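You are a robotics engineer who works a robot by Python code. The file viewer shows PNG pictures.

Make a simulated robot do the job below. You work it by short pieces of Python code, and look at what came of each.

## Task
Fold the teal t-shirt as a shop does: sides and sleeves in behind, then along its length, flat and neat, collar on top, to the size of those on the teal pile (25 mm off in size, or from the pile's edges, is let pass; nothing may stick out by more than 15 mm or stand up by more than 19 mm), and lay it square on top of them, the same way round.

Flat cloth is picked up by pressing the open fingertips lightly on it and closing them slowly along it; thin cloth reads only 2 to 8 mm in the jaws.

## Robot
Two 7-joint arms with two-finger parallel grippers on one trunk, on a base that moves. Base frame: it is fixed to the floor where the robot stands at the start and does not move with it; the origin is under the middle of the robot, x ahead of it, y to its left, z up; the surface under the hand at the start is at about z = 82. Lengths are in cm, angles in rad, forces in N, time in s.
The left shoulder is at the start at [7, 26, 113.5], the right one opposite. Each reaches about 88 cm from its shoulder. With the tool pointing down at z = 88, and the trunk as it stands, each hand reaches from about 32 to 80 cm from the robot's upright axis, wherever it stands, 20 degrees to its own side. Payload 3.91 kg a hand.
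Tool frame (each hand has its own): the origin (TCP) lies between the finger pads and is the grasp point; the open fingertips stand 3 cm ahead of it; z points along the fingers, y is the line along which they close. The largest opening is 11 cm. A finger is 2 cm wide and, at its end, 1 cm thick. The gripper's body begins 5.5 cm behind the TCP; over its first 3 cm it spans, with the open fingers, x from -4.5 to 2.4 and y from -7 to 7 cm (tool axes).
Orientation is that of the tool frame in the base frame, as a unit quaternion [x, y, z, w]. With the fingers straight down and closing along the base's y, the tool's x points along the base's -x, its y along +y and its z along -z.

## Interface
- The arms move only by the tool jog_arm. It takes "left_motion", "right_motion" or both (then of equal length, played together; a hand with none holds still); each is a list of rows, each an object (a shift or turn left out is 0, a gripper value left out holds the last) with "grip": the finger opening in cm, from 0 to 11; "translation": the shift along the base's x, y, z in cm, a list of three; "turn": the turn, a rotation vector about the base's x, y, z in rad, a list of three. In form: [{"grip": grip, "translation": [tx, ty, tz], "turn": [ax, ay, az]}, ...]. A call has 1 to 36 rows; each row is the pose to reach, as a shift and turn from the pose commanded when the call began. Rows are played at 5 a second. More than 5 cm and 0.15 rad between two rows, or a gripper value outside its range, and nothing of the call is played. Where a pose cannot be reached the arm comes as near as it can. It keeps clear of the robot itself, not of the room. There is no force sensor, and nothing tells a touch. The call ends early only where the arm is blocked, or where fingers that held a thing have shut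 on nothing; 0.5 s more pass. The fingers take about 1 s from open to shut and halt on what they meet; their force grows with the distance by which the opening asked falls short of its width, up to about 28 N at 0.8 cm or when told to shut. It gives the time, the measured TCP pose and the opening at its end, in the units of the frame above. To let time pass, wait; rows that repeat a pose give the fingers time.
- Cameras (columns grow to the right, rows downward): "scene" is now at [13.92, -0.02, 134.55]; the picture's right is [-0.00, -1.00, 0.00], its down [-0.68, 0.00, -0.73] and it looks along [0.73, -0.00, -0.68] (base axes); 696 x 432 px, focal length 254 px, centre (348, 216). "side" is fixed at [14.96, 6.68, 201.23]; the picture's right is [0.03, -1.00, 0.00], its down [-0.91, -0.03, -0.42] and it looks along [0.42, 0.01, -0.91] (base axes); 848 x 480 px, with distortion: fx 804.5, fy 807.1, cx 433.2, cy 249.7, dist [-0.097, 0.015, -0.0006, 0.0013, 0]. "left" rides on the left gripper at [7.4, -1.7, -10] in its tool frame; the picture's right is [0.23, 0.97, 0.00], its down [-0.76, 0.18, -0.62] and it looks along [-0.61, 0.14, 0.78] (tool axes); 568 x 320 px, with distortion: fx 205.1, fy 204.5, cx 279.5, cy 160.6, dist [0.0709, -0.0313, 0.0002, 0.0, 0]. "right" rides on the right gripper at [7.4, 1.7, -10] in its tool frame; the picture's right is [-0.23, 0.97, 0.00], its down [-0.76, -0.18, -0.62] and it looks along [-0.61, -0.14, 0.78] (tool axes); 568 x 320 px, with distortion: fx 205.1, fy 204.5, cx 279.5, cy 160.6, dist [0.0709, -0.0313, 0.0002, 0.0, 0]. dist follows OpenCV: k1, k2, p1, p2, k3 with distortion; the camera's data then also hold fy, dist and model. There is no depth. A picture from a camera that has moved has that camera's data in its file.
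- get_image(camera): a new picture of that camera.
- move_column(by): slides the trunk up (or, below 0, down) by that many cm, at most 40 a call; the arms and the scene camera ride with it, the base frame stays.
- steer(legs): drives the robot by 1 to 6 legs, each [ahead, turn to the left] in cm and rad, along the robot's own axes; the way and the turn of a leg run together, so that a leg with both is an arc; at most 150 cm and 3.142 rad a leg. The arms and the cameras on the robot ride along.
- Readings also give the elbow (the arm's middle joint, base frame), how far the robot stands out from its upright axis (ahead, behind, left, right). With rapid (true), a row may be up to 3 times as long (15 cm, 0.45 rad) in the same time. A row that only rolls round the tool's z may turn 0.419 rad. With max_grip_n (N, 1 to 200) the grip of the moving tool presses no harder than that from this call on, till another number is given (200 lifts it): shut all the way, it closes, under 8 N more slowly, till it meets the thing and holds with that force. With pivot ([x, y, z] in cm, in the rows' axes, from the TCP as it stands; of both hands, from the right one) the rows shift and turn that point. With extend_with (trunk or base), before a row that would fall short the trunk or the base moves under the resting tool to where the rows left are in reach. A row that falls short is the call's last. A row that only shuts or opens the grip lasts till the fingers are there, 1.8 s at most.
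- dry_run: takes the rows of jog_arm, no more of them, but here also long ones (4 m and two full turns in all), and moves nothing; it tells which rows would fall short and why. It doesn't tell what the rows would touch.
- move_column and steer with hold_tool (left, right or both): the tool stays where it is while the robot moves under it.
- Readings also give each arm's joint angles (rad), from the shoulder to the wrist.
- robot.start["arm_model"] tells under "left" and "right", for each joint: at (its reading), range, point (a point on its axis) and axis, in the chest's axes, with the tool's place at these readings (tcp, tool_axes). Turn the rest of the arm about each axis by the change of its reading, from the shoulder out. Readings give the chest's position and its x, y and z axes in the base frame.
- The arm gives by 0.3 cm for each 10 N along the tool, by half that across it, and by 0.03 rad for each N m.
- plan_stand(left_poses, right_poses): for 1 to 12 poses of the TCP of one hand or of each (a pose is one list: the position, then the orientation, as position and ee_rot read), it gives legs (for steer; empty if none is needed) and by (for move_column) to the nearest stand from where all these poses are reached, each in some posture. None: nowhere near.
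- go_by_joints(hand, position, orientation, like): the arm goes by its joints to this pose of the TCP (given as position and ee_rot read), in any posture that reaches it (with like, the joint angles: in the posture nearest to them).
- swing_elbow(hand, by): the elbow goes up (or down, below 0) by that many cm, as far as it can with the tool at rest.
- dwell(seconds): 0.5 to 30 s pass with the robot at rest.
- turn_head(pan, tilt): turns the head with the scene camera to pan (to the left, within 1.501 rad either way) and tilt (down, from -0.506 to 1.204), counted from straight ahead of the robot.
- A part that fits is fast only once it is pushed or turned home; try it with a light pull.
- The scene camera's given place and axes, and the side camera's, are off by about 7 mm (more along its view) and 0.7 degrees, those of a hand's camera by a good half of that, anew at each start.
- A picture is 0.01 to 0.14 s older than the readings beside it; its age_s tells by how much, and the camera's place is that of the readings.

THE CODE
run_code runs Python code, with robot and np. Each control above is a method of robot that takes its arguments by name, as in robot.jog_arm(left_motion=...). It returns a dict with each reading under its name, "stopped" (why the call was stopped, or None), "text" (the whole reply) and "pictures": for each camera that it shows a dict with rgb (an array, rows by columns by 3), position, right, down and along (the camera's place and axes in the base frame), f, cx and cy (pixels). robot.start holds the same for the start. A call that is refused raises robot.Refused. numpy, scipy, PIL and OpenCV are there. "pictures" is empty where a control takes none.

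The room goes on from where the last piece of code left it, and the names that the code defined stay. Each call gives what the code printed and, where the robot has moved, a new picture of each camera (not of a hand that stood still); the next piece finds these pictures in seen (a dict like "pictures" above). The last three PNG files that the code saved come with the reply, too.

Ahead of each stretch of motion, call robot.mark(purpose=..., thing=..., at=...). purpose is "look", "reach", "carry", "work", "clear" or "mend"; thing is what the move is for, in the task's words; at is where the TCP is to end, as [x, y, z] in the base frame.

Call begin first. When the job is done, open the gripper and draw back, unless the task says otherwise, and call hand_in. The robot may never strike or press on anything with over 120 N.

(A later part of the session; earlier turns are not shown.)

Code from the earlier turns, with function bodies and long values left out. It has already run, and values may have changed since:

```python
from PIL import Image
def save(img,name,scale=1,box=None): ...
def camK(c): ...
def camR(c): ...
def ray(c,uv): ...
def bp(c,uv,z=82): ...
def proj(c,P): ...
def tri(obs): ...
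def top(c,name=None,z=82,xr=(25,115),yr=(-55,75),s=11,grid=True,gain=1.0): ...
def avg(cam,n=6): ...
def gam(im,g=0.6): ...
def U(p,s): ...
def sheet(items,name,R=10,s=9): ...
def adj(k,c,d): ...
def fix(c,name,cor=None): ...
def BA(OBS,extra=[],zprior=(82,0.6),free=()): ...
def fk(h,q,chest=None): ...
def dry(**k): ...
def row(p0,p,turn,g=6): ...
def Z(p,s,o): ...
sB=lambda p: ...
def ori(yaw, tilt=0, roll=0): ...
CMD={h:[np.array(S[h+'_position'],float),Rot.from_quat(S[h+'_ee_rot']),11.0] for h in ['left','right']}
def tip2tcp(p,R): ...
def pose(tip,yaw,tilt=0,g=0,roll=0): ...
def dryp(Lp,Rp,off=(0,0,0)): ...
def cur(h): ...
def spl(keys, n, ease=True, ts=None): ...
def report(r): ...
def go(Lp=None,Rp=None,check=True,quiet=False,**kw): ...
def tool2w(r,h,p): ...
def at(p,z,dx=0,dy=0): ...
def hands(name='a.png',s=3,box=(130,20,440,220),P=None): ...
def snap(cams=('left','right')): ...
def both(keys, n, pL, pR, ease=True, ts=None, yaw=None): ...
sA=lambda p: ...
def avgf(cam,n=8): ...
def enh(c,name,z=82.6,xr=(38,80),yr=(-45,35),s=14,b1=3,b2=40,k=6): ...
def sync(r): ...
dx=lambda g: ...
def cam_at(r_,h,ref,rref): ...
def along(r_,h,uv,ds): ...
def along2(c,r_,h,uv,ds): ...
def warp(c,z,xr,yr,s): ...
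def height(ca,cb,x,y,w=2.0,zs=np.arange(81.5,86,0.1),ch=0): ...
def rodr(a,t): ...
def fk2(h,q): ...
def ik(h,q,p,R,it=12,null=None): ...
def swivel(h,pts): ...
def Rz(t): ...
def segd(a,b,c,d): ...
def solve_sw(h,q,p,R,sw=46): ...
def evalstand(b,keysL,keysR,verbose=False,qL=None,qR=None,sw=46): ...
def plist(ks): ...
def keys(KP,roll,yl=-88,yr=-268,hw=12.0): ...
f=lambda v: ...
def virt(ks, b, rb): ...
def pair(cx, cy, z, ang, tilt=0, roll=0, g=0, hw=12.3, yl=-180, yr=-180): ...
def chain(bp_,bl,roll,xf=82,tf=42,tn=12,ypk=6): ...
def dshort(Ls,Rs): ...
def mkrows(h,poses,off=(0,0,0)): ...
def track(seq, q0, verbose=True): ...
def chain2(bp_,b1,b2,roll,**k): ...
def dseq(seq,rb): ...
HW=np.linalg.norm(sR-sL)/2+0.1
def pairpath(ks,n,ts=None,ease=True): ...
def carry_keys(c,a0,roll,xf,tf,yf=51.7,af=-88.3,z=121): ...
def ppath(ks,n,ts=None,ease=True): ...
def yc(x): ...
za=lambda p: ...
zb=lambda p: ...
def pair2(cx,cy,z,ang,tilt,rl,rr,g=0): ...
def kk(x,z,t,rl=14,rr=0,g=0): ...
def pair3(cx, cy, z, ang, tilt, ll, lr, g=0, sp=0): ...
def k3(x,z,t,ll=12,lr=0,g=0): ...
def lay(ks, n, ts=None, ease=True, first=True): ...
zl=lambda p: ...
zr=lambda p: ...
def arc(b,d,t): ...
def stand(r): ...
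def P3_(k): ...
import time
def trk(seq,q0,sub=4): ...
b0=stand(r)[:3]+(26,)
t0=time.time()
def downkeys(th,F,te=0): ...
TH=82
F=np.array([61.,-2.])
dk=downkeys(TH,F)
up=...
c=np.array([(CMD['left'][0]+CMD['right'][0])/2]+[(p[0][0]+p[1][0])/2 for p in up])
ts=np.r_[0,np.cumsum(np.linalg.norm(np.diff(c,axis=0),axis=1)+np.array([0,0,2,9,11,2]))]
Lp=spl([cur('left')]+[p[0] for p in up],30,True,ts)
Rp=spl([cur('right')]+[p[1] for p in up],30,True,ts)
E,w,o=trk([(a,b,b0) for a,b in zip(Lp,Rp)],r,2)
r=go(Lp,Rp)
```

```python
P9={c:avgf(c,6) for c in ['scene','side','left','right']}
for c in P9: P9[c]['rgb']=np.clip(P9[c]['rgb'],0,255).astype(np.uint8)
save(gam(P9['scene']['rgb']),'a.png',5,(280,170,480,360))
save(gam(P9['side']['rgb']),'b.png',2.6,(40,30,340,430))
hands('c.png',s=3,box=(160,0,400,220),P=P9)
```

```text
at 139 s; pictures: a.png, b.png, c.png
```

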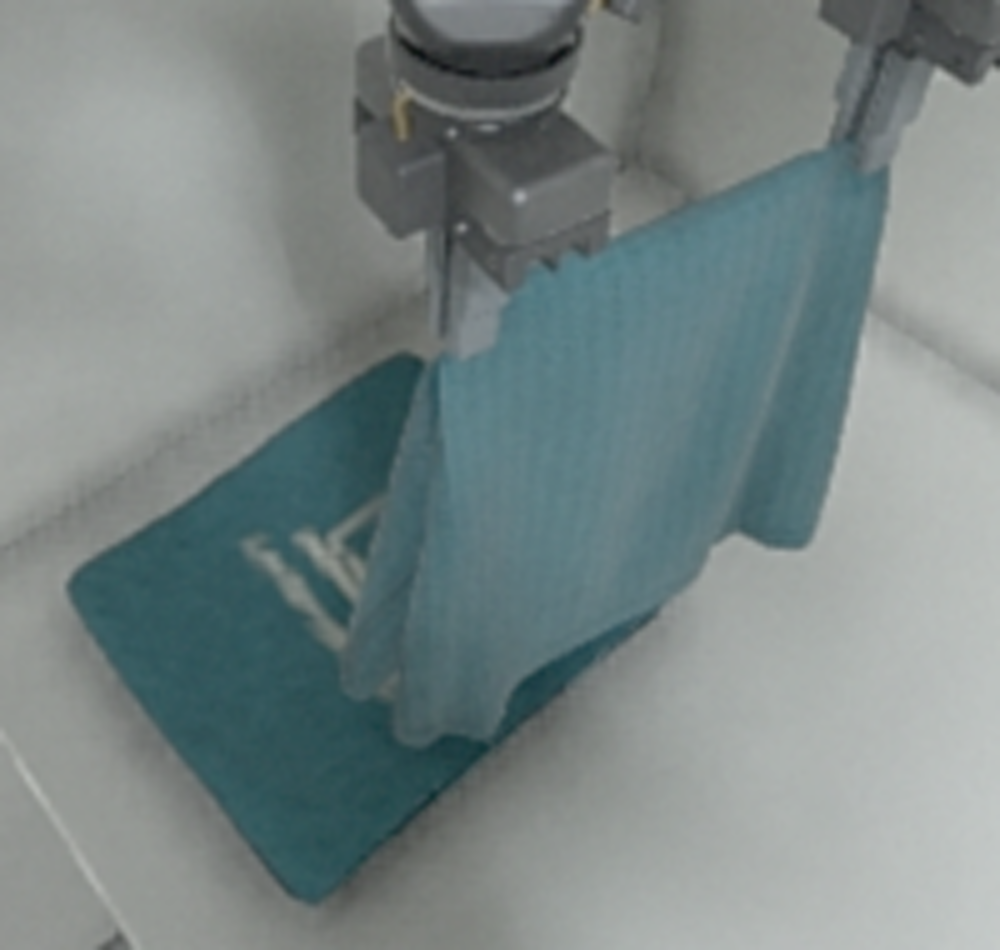

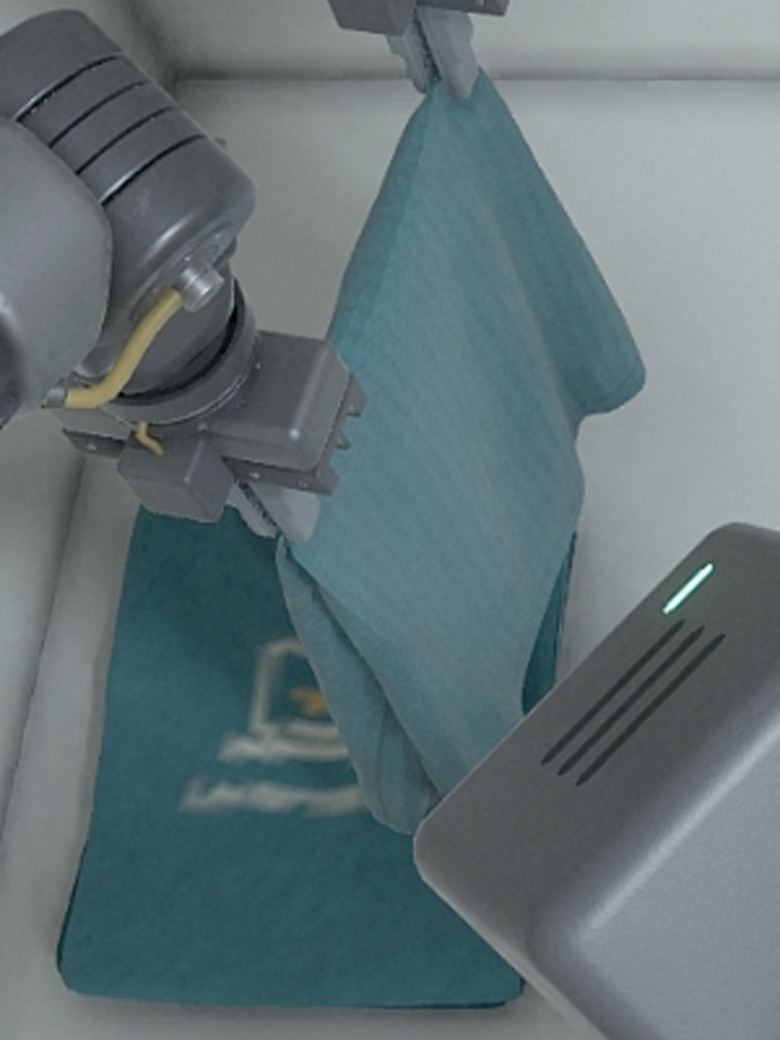

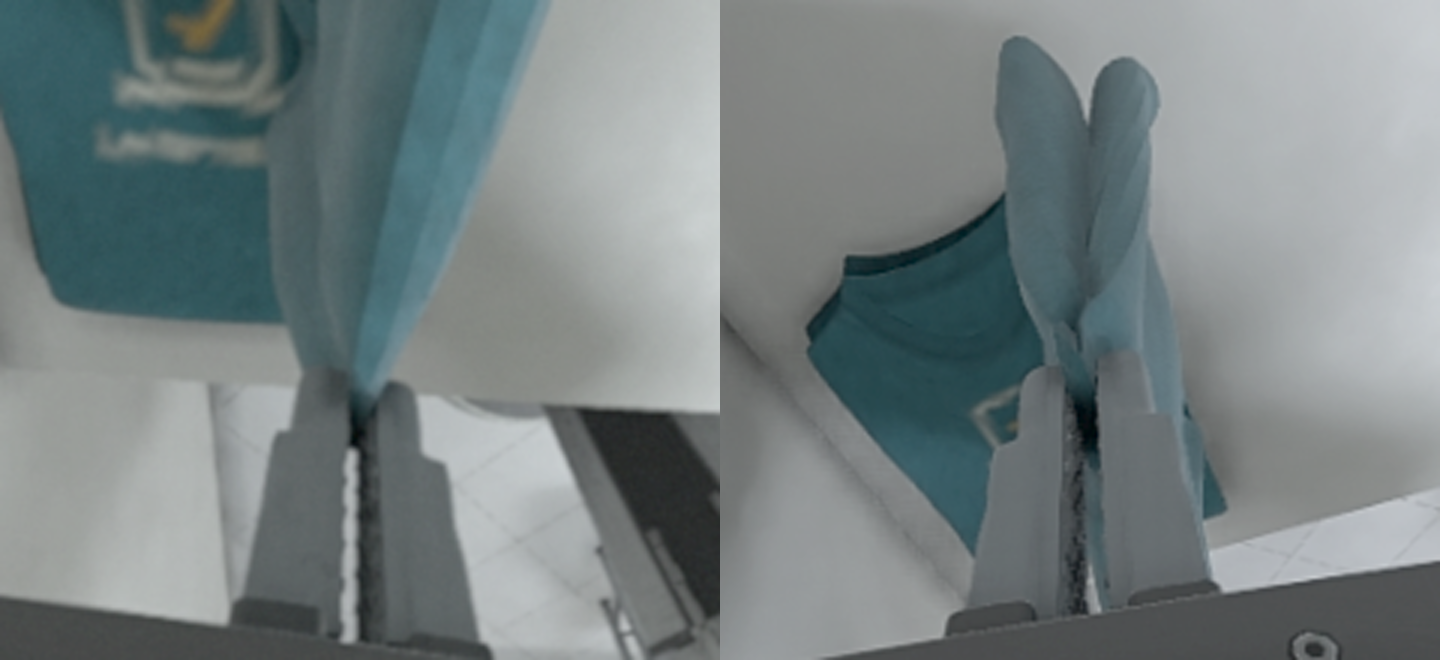

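```python
A=np.array([np.cos(np.radians(TH)),np.sin(np.radians(TH))]); N=np.array([-A[1],A[0]])
def pk(s,z,t=0,g=0,sp=0,ll=0,lr=0): return pair3(*(F+s*A),z,TH-90,t,ll,lr,g,sp)
def two(keys,n,ease=True,ts=None):
    if ts is None:
        c=np.array([(CMD['left'][0]+CMD['right'][0])/2]+[(p[0][0]+p[1][0])/2 for p in keys]); ts=np.r_[0,np.cumsum(np.linalg.norm(np.diff(c,axis=0),axis=1)+1e-3)]
    return spl([cur('left')]+[p[0] for p in keys],n,ease,ts),spl([cur('right')]+[p[1] for p in keys],n,ease,ts)
k1=[pk(36,116),pk(30,109.7),pk(26,105.7)]
k2=[pk(22,101.7),pk(16,96.3),pk(10,91.2),pk(5,87.3),pk(0,84.3)]
B=arc(stand(r),-3,-0.6)
t=dseq([(a,b,stand(r)) for a,b in k1]+[(a,b,B) for a,b in k1[-1:]+k2],r); print(t)
if 'every' in t:
    r=go(*two(k1,10))
    r=robot.steer(legs=[[-3,-0.6]],hold_tool='both'); print(r['text']); sync(r)
```

```text
every row is in reach
t 141.6 stopped None
left tcp [ 52.54  25.43 108.69] tip [ 52.53  25.44 105.69] err [ 0.03 -0.02 -0.01] rot [ 0.12  0.11 -0.26] g 0.48 q [1.744, -0.382, -1.923, 1.574, -1.157, 0.159, -0.667] elbow [37.0, 40.9, 144.2]
right tcp [ 76.67  22.   108.69] tip [ 76.67  22.01 105.69] err [-0.06 -0.05 -0.01] rot [ 0.11 -0.01  0.09] g 0.58 q [1.824, 0.75, -2.155, 1.848, -1.127, 0.07, 0.538] elbow [80.8, 0.9, 145.1]
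base [19.38, 2.96, 0.914] chest [19.39, 3.06, 139.38] out [56.0, 28.0, 33.0, 58.0]
t: 147.3
left_position: [52.4, 25.7, 108.74]
left_ee_rot: [0.998, -0.068, 0.001, -0.001]
left_grip_width: 0.48
left_joint angles: [1.749, 0.269, -1.988, 2.121, -1.168, -0.042, -0.216]
left_elbow: [48.3, 46.7, 144.7]
right_position: [76.57, 22.39, 108.71]
right_ee_rot: [0.998, -0.067, 0.001, 0.0]
right_grip_width: 0.58
right_joint angles: [1.662, -0.333, -2.313, 0.663, -1.103, 0.641, 0.003]
right_elbow: [60.6, 3.6, 140.4]
trunk travel left (down, up): [-90.4, 3.6]
robot x, y, heading: [16.76, 1.47, 0.324]
stands out: [72.0, 28.0, 41.0, 33.0]
chest position: [17.0, 1.39, 139.37]
chest axes: [[0.9498, 0.3129, 0.0], [-0.3129, 0.9498, -0.0003], [-0.0001, 0.0003, 1.0]]
head pan, tilt: [-0.003, 0.75]
at 147 s; pictures: scene, right, left, side
```

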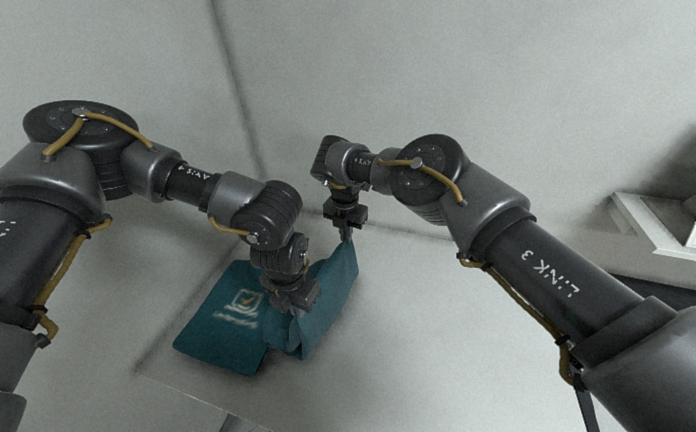

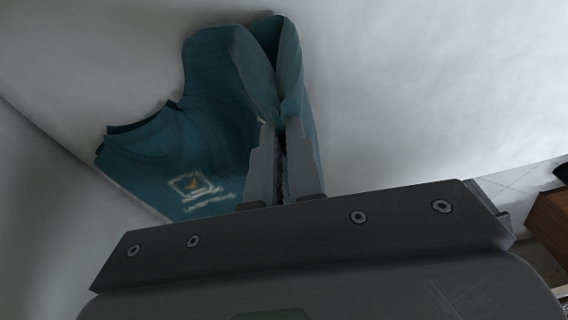

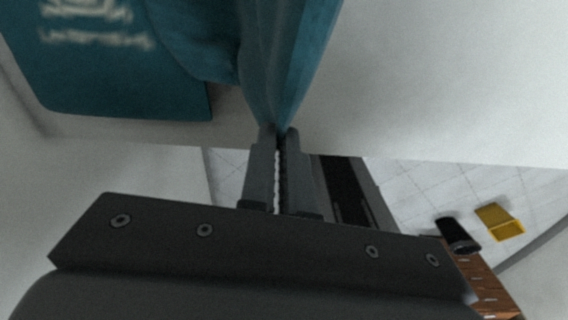

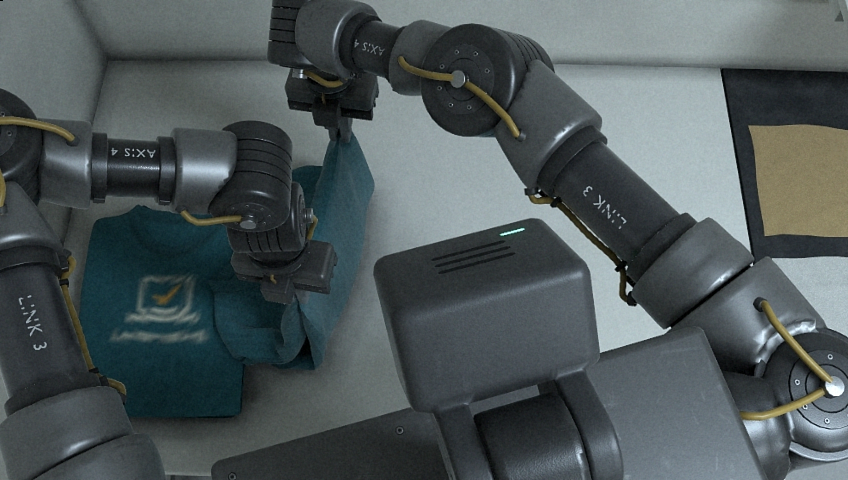

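```python
k2=[pk(22,102),pk(16,96.6),pk(10,91.5),pk(5,87.6),pk(0,84.6)]
r=go(*two(k2,17))
P9={c:avgf(c,6) for c in ['scene','side','left','right']}
for c in P9: P9[c]['rgb']=np.clip(P9[c]['rgb'],0,255).astype(np.uint8)
save(gam(P9['side']['rgb']),'a.png',2.6,(100,100,520,430))
save(gam(P9['scene']['rgb']),'b.png',4,(170,190,470,410))
```

```text
DRY: left hand would fall short: row 17 (row 17: the arm would meet the robot's body; short by 0.3 cm and 0.0 rad; the last pose is in reach with the trunk moved by -5.0 cm; with extend_with the robot looks for a place from which the rows are in reach)
Traceback (most recent call last):
  File "code78", line 3, in <module>
    r=go(*two(k2,17))
  File "code8", line 30, in go
    if 'short' in t: print('DRY:',t); raise RuntimeError('dry run short')
                                      ^^^^^^^^^^^^^^^^^^^^^^^^^^^^^^^^^^^
RuntimeError: dry run short
at 148 s; pictures: scene, side
```

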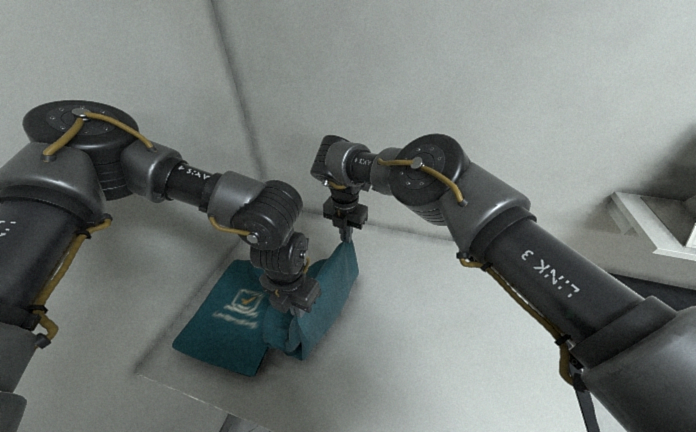

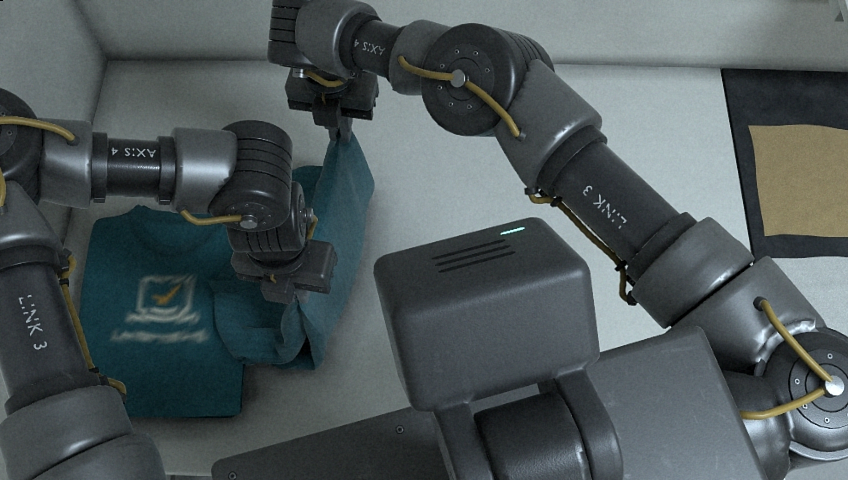

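```python
P9={c:avgf(c,6) for c in ['scene','side','left','right']}
for c in P9: P9[c]['rgb']=np.clip(P9[c]['rgb'],0,255).astype(np.uint8)
save(gam(P9['side']['rgb']),'a.png',3.2,(70,110,400,430))
hands('c.png',s=3.2,box=(90,0,340,230),P=P9)
for dx,dy,ll in [(1,0,0),(0,0,5),(1,-1,5),(1.5,-2,8),(2,-3,8)]:
    k2=[pair3(*(F+s*A+np.array([dx,dy])*(26-s)/26),z,TH-90,0,ll*(26-s)/26,0) for s,z in [(22,102),(16,96.6),(10,91.5),(5,87.6),(0,84.6)]]
    print(dx,dy,ll,dshort(*two(k2,17)))
```

```text
1 0 0 every row is in reach
0 0 5 left: row 17 (row 17: the arm would meet the robot's body; short by 0.9 cm and 0.0 
1 -1 5 left: row 16, 17 (row 16: the arm would meet the robot's body; short by 1.2 cm and 0.0 
1.5 -2 8 left: row 15, 16, 17 (row 15: the arm would meet the robot's body; short by 1.6 cm and 0.0 
2 -3 8 left: row 14, 15, 16, 17 (row 14: the arm would meet the robot's body; short by 0.9 cm and 0.0
at 148 s; pictures: scene, side, a.png, c.png
```

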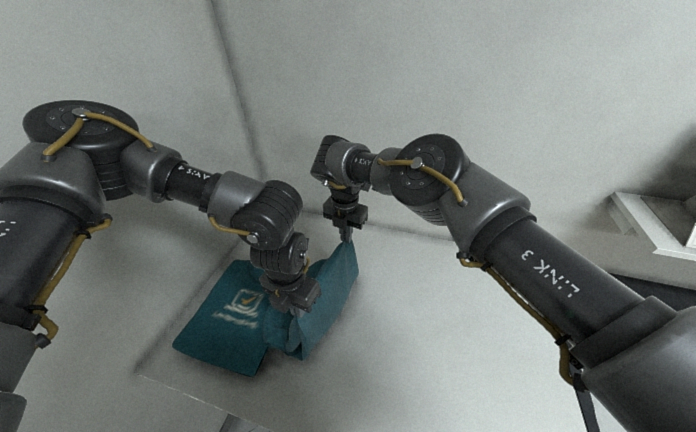

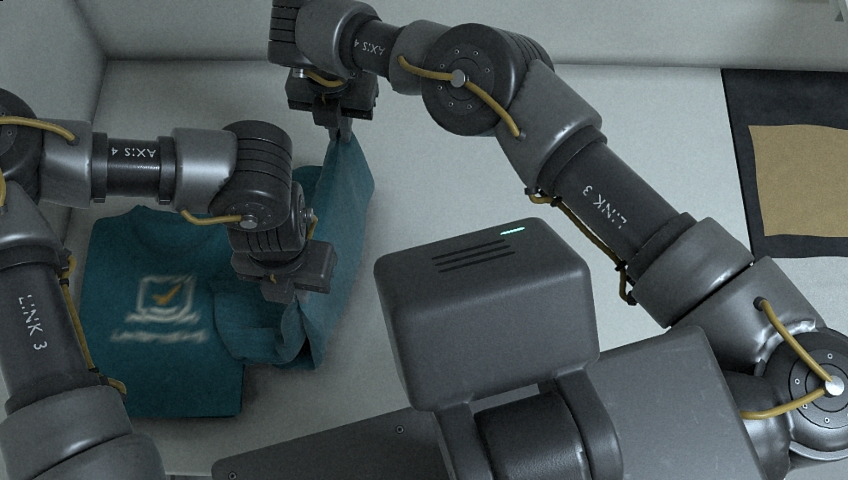

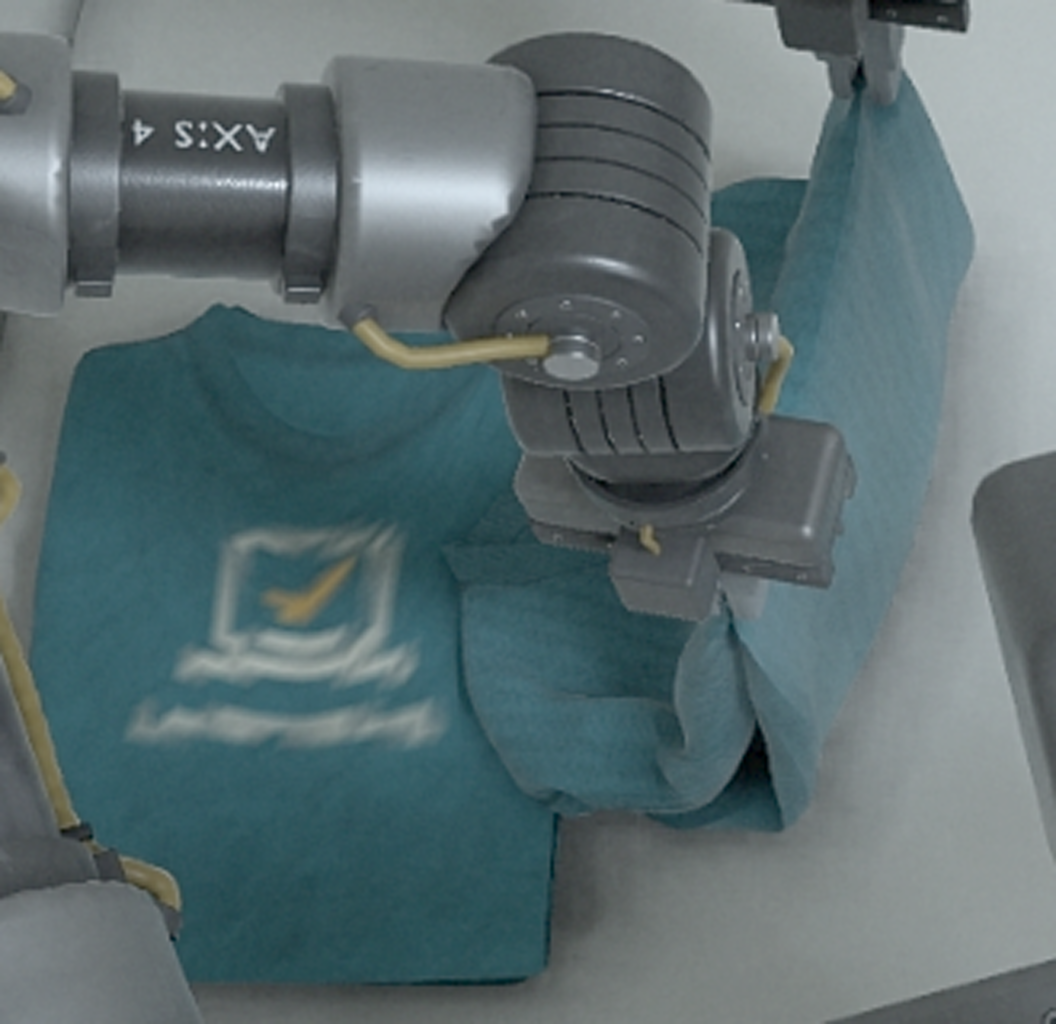

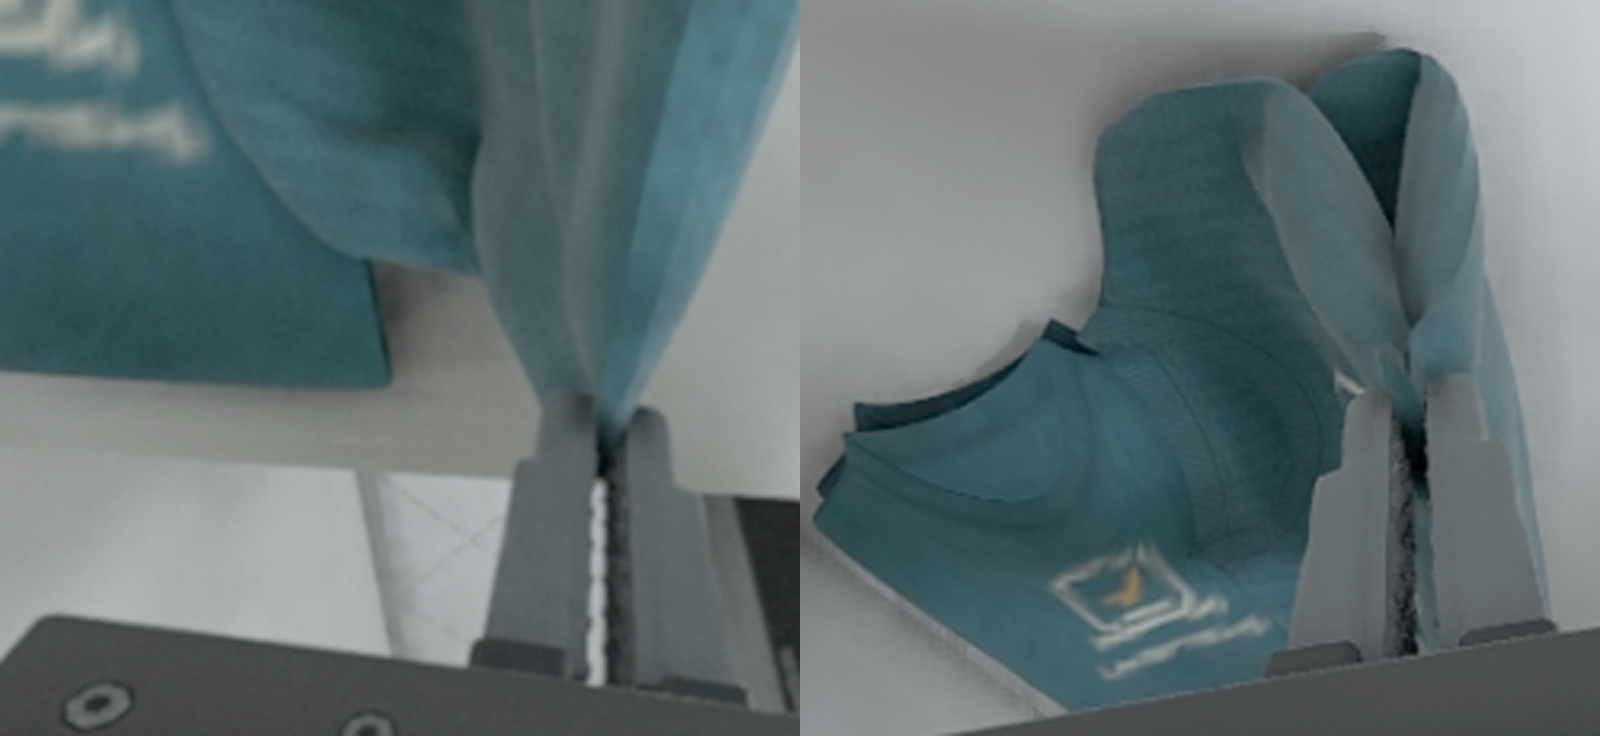

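```python
k2=[pair3(*(F+s*A+np.array([1.2,0])*(26-s)/26),z,TH-90,0,0,0) for s,z in [(22,102.3),(16,97),(10,91.8),(5,87.8),(0,84.6)]]
r=go(*two(k2,17))
F=F+np.array([1.2,0])
def look(n=6,cams=('scene','side','left','right')):
    P={c:avgf(c,n) for c in cams}
    for c in P: P[c]['rgb']=np.clip(P[c]['rgb'],0,255).astype(np.uint8)
    return P
P9=look()
save(gam(P9['side']['rgb']),'a.png',2.6,(100,100,520,430))
save(gam(P9['scene']['rgb']),'b.png',4,(170,190,470,410))
```

```text
DRY: left hand would fall short: row 17 (row 17: the arm would meet the robot's body; short by 0.3 cm and 0.0 rad; the last pose is in reach with the trunk moved by -5.0 cm; with extend_with the robot looks for a place from which the rows are in reach)
Traceback (most recent call last):
  File "code80", line 3, in <module>
    r=go(*two(k2,17))
  File "code8", line 30, in go
    if 'short' in t: print('DRY:',t); raise RuntimeError('dry run short')
                                      ^^^^^^^^^^^^^^^^^^^^^^^^^^^^^^^^^^^
RuntimeError: dry run short
at 148 s; pictures: scene, side
```

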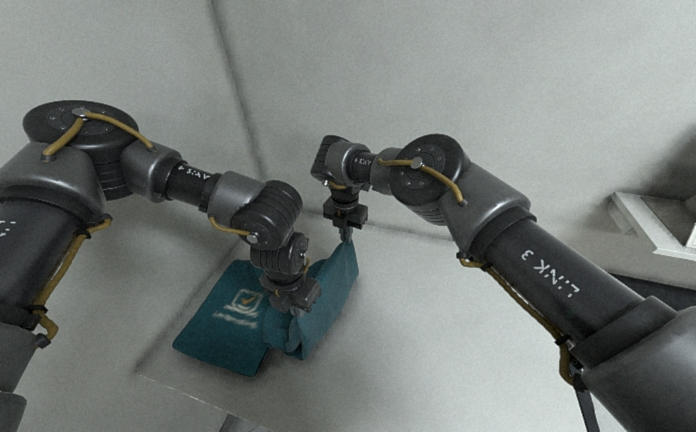

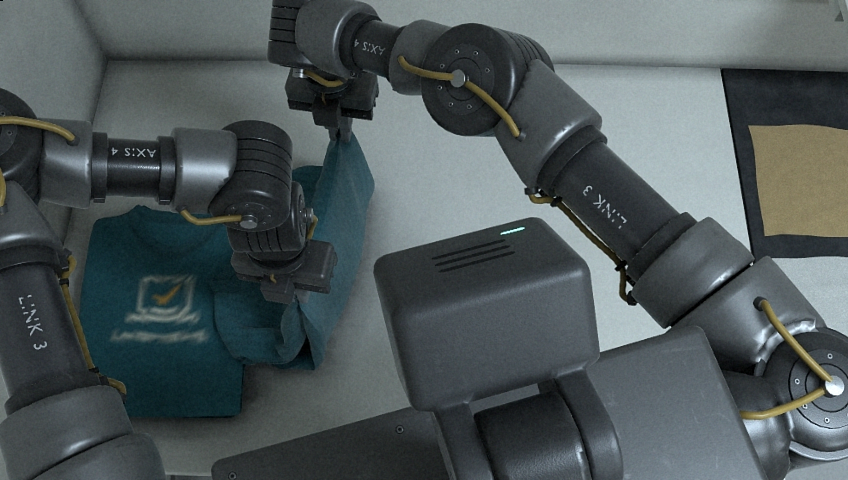

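```python
def mk2(dx,dy,ll,t): return [pair3(*(F+s*A+np.array([dx,dy])*(26-s)/26),z,TH-90,t*(26-s)/26,ll*(26-s)/26,0) for s,z in [(22,102.3),(16,97),(10,91.8),(5,87.8),(0,84.6)]]
for a in [(0,0,-5,0),(0,-1.5,-5,0),(0,-1.5,-10,0),(0,0,0,-5),(0,-1.5,0,-5),(0,-2,-8,-5),(1,-3,-10,-6)]:
    print(a,dshort(*two(mk2(*a),17)))
```

```text
(0, 0, -5, 0) every row is in reach
(0, -1.5, -5, 0) left: row 17 (row 17: the arm would meet the robot's body; short by 1.2 cm and 0.0 
(0, -1.5, -10, 0) left: row 17 (row 17: the arm would meet the robot's body; short by 0.8 cm and 0.0 
(0, 0, 0, -5) every row is in reach
(0, -1.5, 0, -5) every row is in reach
(0, -2, -8, -5) every row is in reach
(1, -3, -10, -6) every row is in reach
at 148 s; pictures: scene, side
```

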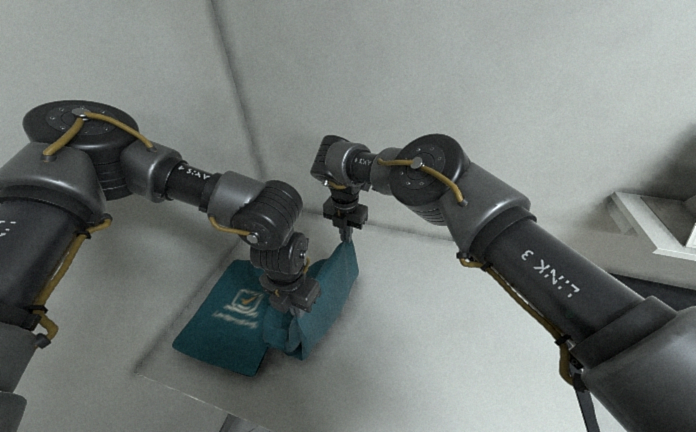

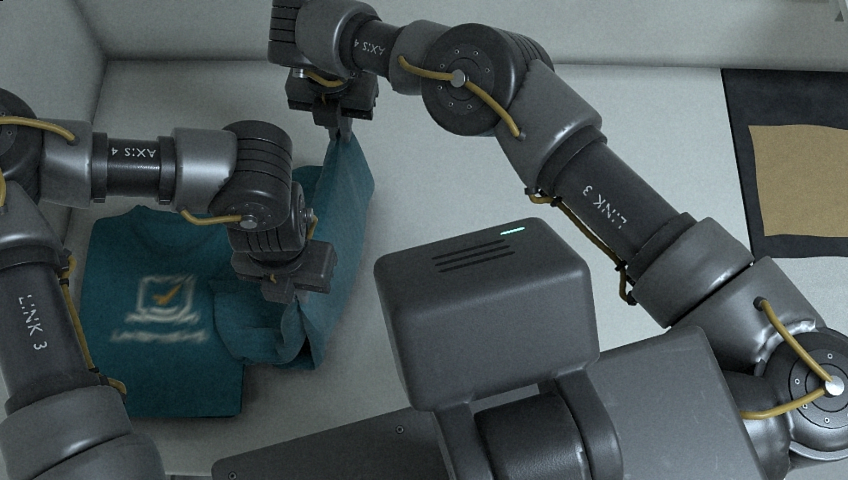

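```python
r=go(*two(mk2(0,-1.5,-5,-6),17))
F=F+np.array([0,-1.5])
def look(n=6,cams=('scene','side','left','right')):
    P={c:avgf(c,n) for c in cams}
    for c in P: P[c]['rgb']=np.clip(P[c]['rgb'],0,255).astype(np.uint8)
    return P
P9=look()
save(gam(P9['side']['rgb']),'a.png',2.6,(100,100,520,430))
save(gam(P9['scene']['rgb']),'b.png',4,(170,190,470,410))
```

```text
t 152.2 stopped None
left tcp [48.75 -1.52 87.46] tip [48.95 -1.86 84.49] err [ 0.08 -0.07 -0.11] rot [0.04 0.21 0.03] g 0.48 q [1.063, -0.314, -1.997, 1.436, -1.112, -0.494, -0.302] elbow [48.6, 24.0, 121.2]
right tcp [73.17 -4.91 87.57] tip [73.13 -5.23 84.59] err [ 0.02 -0.02 -0.01] rot [-0.1  -0.08 -0.15] g 0.58 q [1.335, 0.326, -2.154, 1.325, -0.99, -0.079, -0.061] elbow [68.3, -19.3, 129.1]
base [16.77, 1.47, 0.326] chest [17.03, 1.37, 139.33] out [60.0, 28.0, 33.0, 44.0]
at 152 s; pictures: scene, right, left, side, a.png, b.png
```

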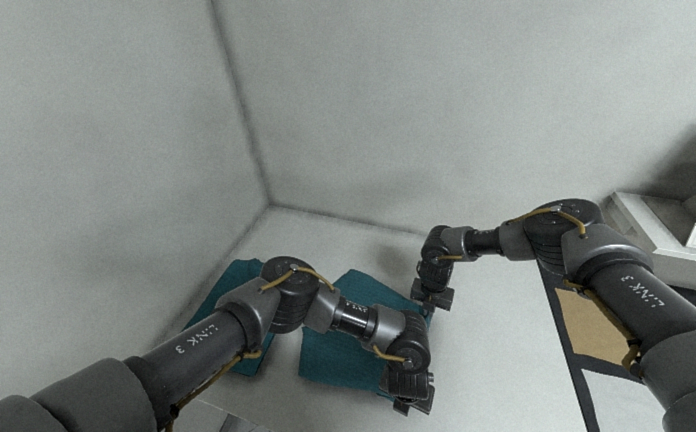

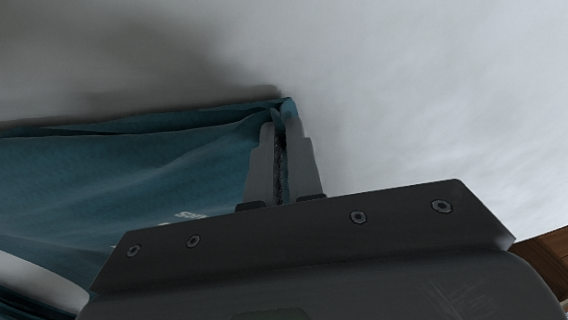

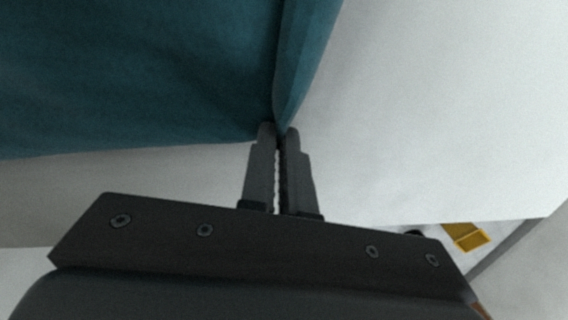

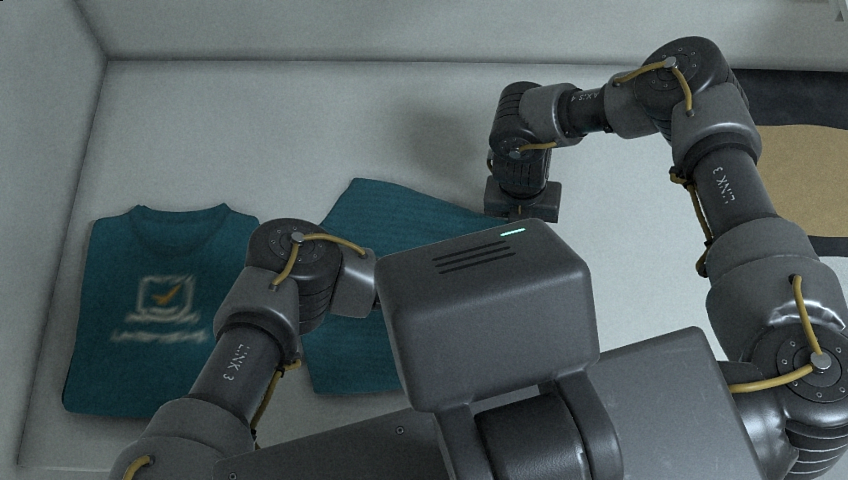

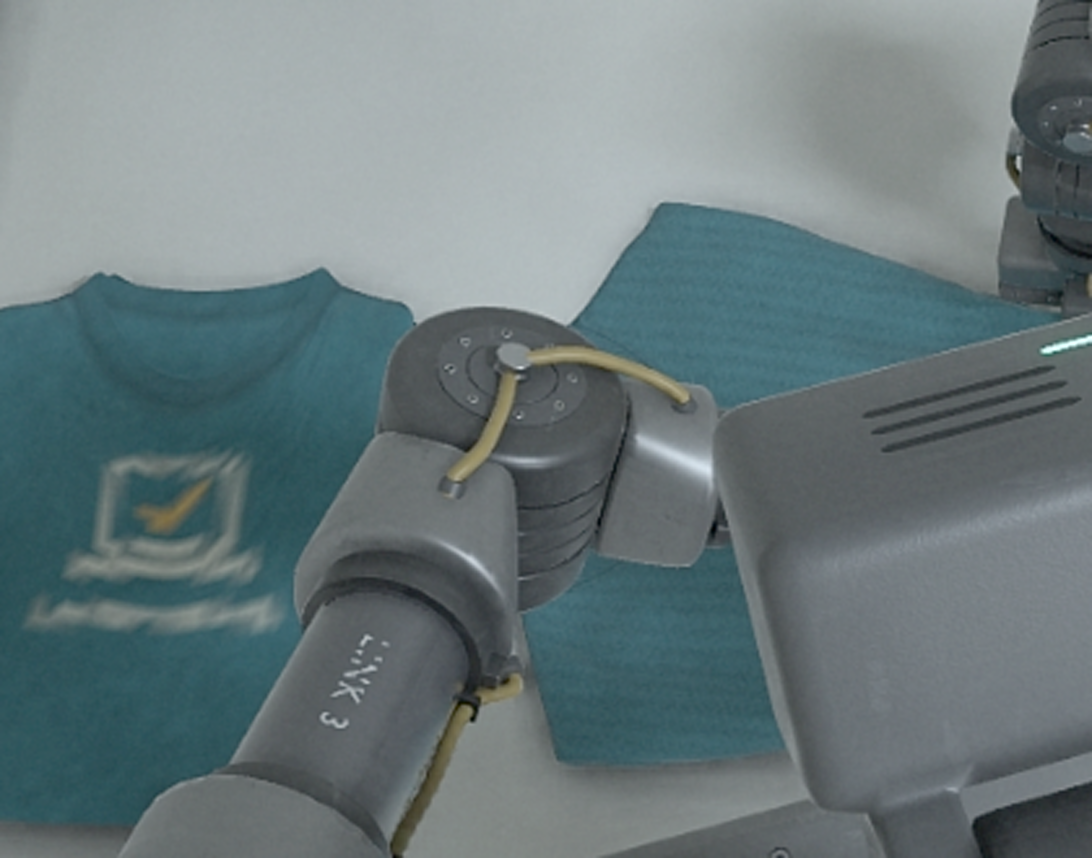

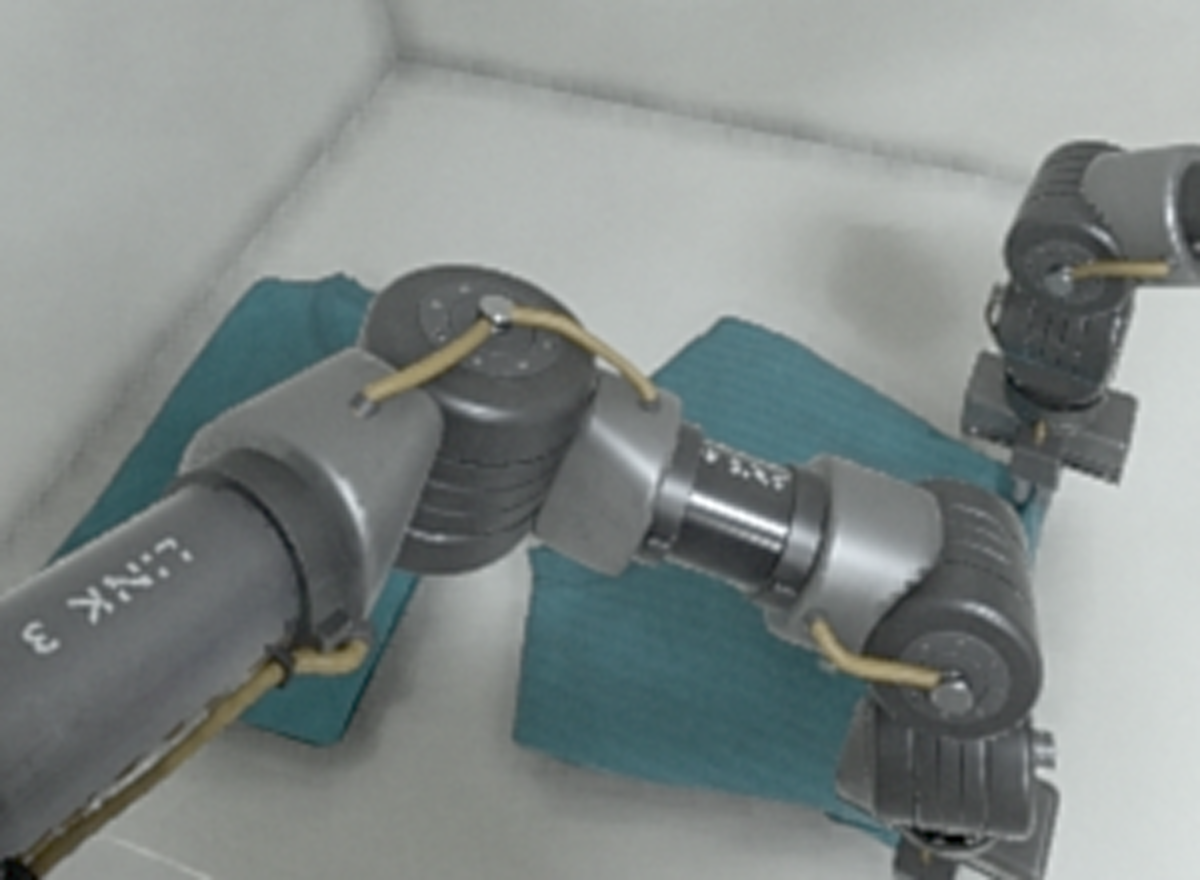

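```python
cs=fix(P9['side'],'side'); cc=fix(P9['scene'],'scene'); cr=fix(P9['right'],'right'); cl=fix(P9['left'],'left')
a=top(cs,None,83,(35,92),(-12,42),13,gain=1.6); b=top(cc,None,83,(35,92),(-12,42),13,gain=1.6)
Image.fromarray(np.hstack([a,b])).save('a.png')
for uvs,uvc in [((100+660/2.6,100+203/2.6),(170+725/4,190+317/4)),((100+557/2.6,100+763/2.6),(170+515/4,190+740/4))]:
    print(tri([(cs,np.array(uvs)),(cc,np.array(uvc))]),bp(cs,[uvs],83),bp(cc,[uvc],83))
save(gam(P9['right']['rgb']),'b.png',4,(0,70,330,320))
```

```text
(array([84.42, 23.24, 80.16]), [array([ 0.5, -0.4]), array([-0.3,  0.1])]) [[82.72 22.94 83.  ]] [[82.59 22.53 83.  ]]
(array([46.43, 26.59, 79.43]), [array([0. , 0.1]), array([-0. , -0.1])]) [[45.53 26.03 83.  ]] [[45.69 25.66 83.  ]]
at 152 s; pictures: a.png, b.png
```

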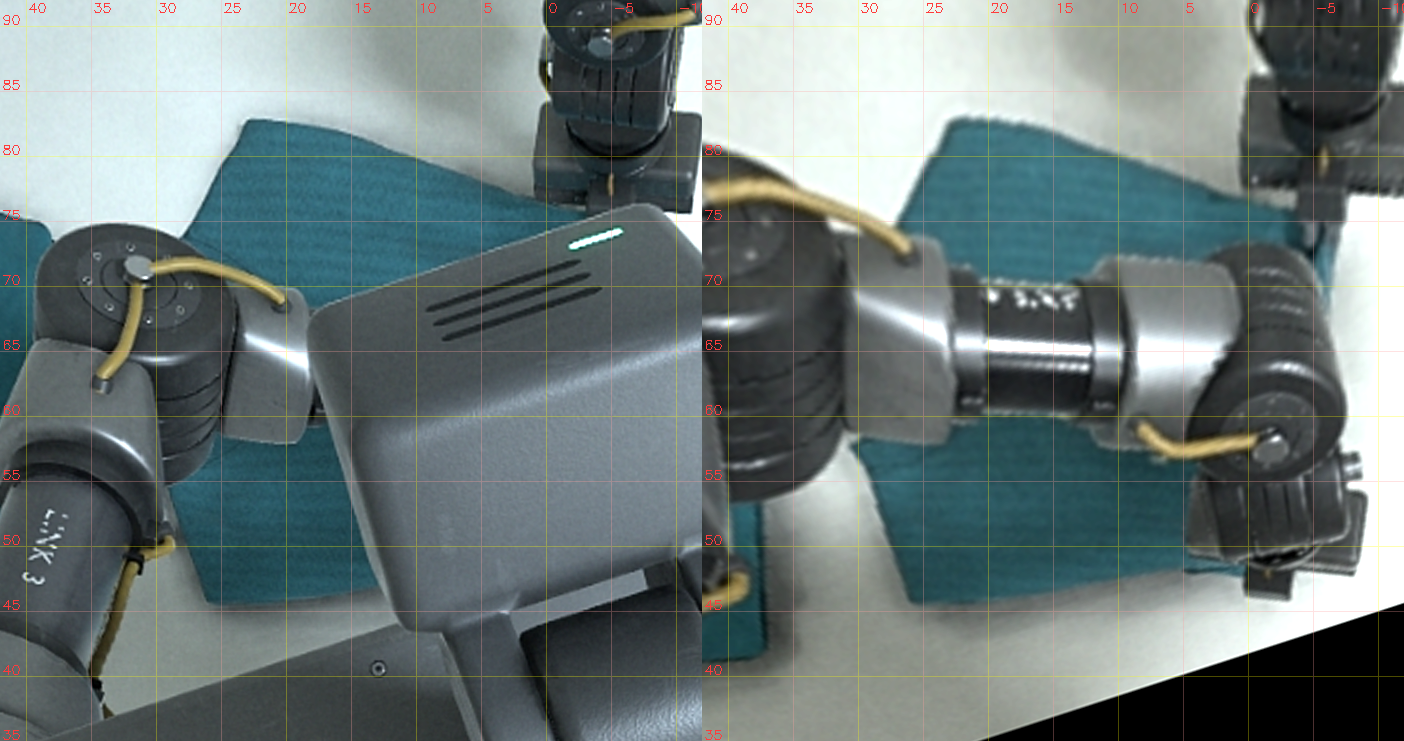

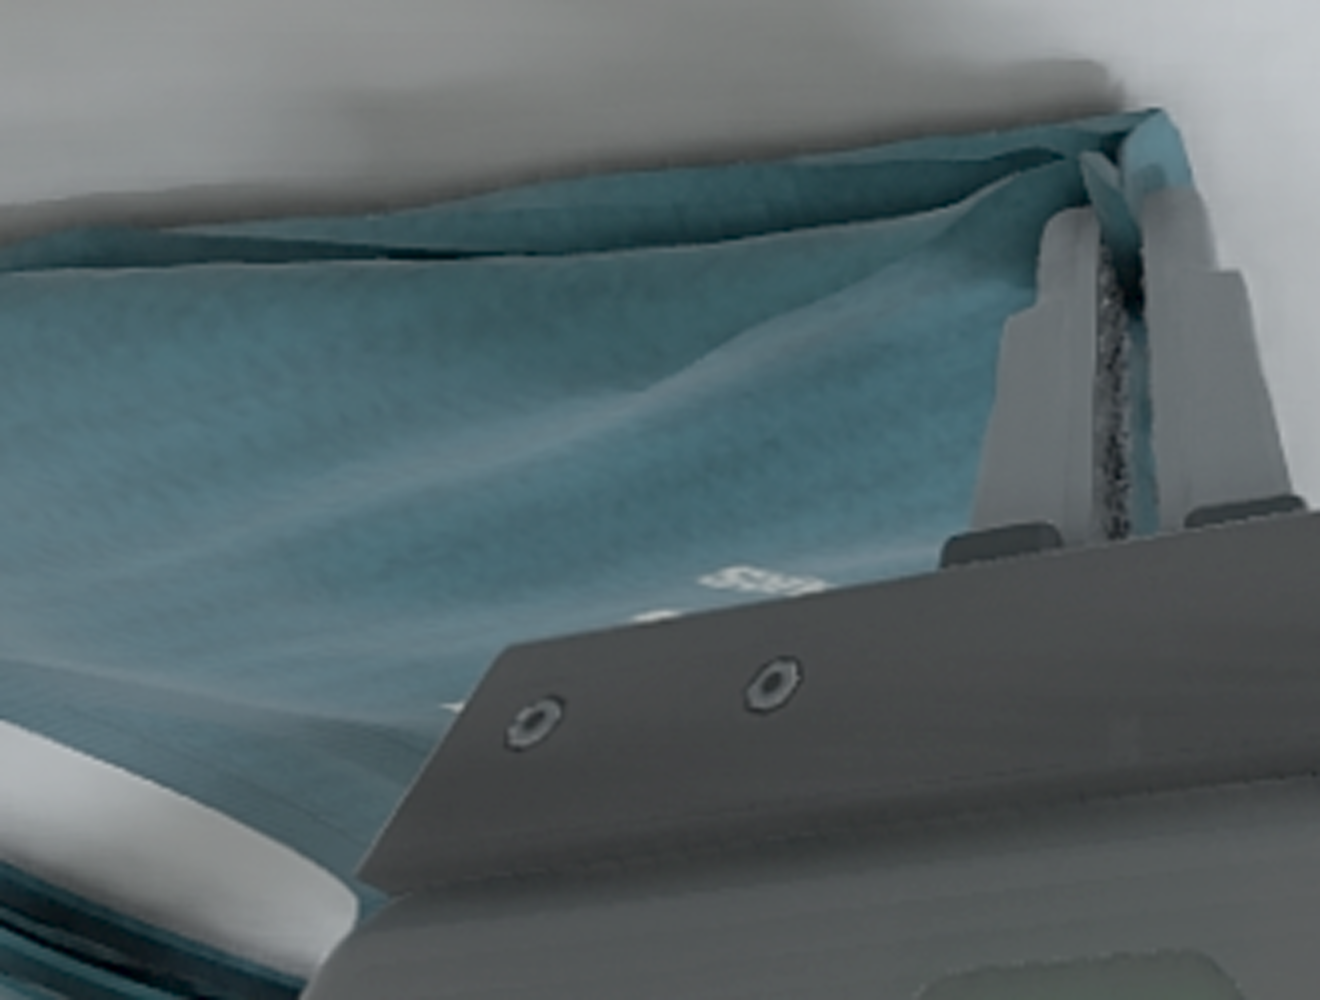

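```python
def P2h(s,z,hw,t=0,ll=0,lr=0,g=0,c=0,th=None,tl=None,tr=None):
    global HW
    old=HW; HW=hw
    a=pair3(*(F+s*A+c*N),z,(TH if th is None else th)-90,t if tl is None else tl,ll,lr,g)[0]; b=pair3(*(F+s*A+c*N),z,(TH if th is None else th)-90,t if tr is None else tr,ll,lr,g)[1]
    HW=old; return [a,b]
b0=stand(r); start=[(*P2h(6,96,12),b0)]
for B in [(16,-10,45,0),(16,-15,47,0),(18,-15,45,0),(20,-20,50,0)]:
    for s in (33,15,5,0):
        print(B,s,dseq(start+[(*P2h(20,96,9,ll=-8,lr=8),B),(*P2h(33,82.3,7.6,ll=-8,lr=8),B),(*P2h(s,82.3+(33-s)*.7,7.6,ll=-8,lr=8),B)],r)[:90])
for B in [(16,-10,-15,0),(14,-16,-10,0),(10,-18,-5,0),(10,-18,-15,0),(12,-22,-5,0)]:
    for s,hw in ((-5,7.6),(-34,7.6),(-31,11)):
        print(B,s,dseq(start+[(*P2h(-15,96,9,ll=-8,lr=8),B),(*P2h(s,83 if s<-20 else 105,hw,ll=-8,lr=8),B)],r)[:90])
```

```text
(16, -10, 45, 0) 33 right: row 3, 4 (row 3: joint 3 at its end; short by 6.0 cm and 0.0 
(16, -10, 45, 0) 15 right: row 3, 4 (row 3: joint 3 at its end; short by 6.0 cm and 0.0 
(16, -10, 45, 0) 5 right: row 3, 4 (row 3: joint 3 at its end; short by 6.0 cm and 0.0 
(16, -10, 45, 0) 0 left: row 4 (row 4: joint 2, 5 at its end; short by 6.1 cm and 0.0  | right: row 3, 4 (row
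(16, -15, 47, 0) 33 right: row 3, 4 (row 3: joint 3 at its end; short by 9.5 cm and 0.0 
(16, -15, 47, 0) 15 right: row 3, 4 (row 3: joint 3 at its end; short by 9.5 cm and 0.0 
(16, -15, 47, 0) 5 right: row 3, 4 (row 3: joint 3 at its end; short by 9.5 cm and 0.0 
(16, -15, 47, 0) 0 left: row 4 (row 4: joint 2, 5 at its end; short by 1.6 cm and 0.0  | right: row 3, 4 (row
(18, -15, 45, 0) 33 right: row 3, 4 (row 3: joint 3 at its end; short by 9.4 cm and 0.0 
(18, -15, 45, 0) 15 right: row 3, 4 (row 3: joint 3 at its end; short by 9.4 cm and 0.0 
(18, -15, 45, 0) 5 right: row 3, 4 (row 3: joint 3 at its end; short by 9.4 cm and 0.0 
(18, -15, 45, 0) 0 right: row 3, 4 (row 3: joint 3 at its end; short by 9.4 cm and 0.0 
(20, -20, 50, 0) 33 right: row 3, 4 (row 3: joint 3 at its end; short by 10.1 cm and 0.0 
(20, -20, 50, 0) 15 right: row 3, 4 (row 3: joint 3 at its end; short by 10.1 cm and 0.0 
(20, -20, 50, 0) 5 right: row 3, 4 (row 3: joint 3 at its end; short by 10.1 cm and 0.0 
(20, -20, 50, 0) 0 right: row 3, 4 (row 3: joint 3 at its end; short by 10.1 cm and 0.0 
(16, -10, -15, 0) -5 right: row 3 (row 3: joint 2 at its end; short by 7.1 cm and 0.0 
(16, -10, -15, 0) -34 left: row 3 (row 3: the arm would meet the robot's body; short by 5.8 cm and 0.0 
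(16, -10, -15, 0) -31 left: row 3 (row 3: the arm would meet the robot's body; short by 3.6 cm and 0.0 
(14, -16, -10, 0) -5 right: row 3 (row 3: joint 2 at its end; short by 12.4 cm and 0.0 
(14, -16, -10, 0) -34 left: row 3 (row 3: the arm would meet the robot's body; short by 1.9 cm and 0.0 
(14, -16, -10, 0) -31 every row is in reach
(10, -18, -5, 0) -5 right: row 3 (row 3: joint 2, 3 at its end; short by 13.4 cm and 0.0 
(10, -18, -5, 0) -34 left: row 3 (row 3: the arm would meet the robot's body; short by 2.2 cm and 0.0 
(10, -18, -5, 0) -31 every row is in reach
(10, -18, -15, 0) -5 right: row 2, 3 (row 2: joint 2 at its end; short by 8.2 cm and 0.157 
(10, -18, -15, 0) -34 right: row 2, 3 (row 2: joint 2 at its end; short by 8.2 cm and 0.157 
(10, -18, -15, 0) -31 right: row 2, 3 (row 2: joint 2 at its end; short by 8.2 cm and 0.157 
(12, -22, -5, 0) -5 right: row 2, 3 (row 2: joint 2 at its end; short by 1.8 cm and 0.035 
(12, -22, -5, 0) -34 right: row 2 (row 2: joint 2 at its end; short by 1.8 cm and 0.035 
(12, -22, -5, 0) -31 right: row 2 (row 2: joint 2 at its end; short by 1.8 cm and 0.035
at 152 s; pictures: scene, side
```

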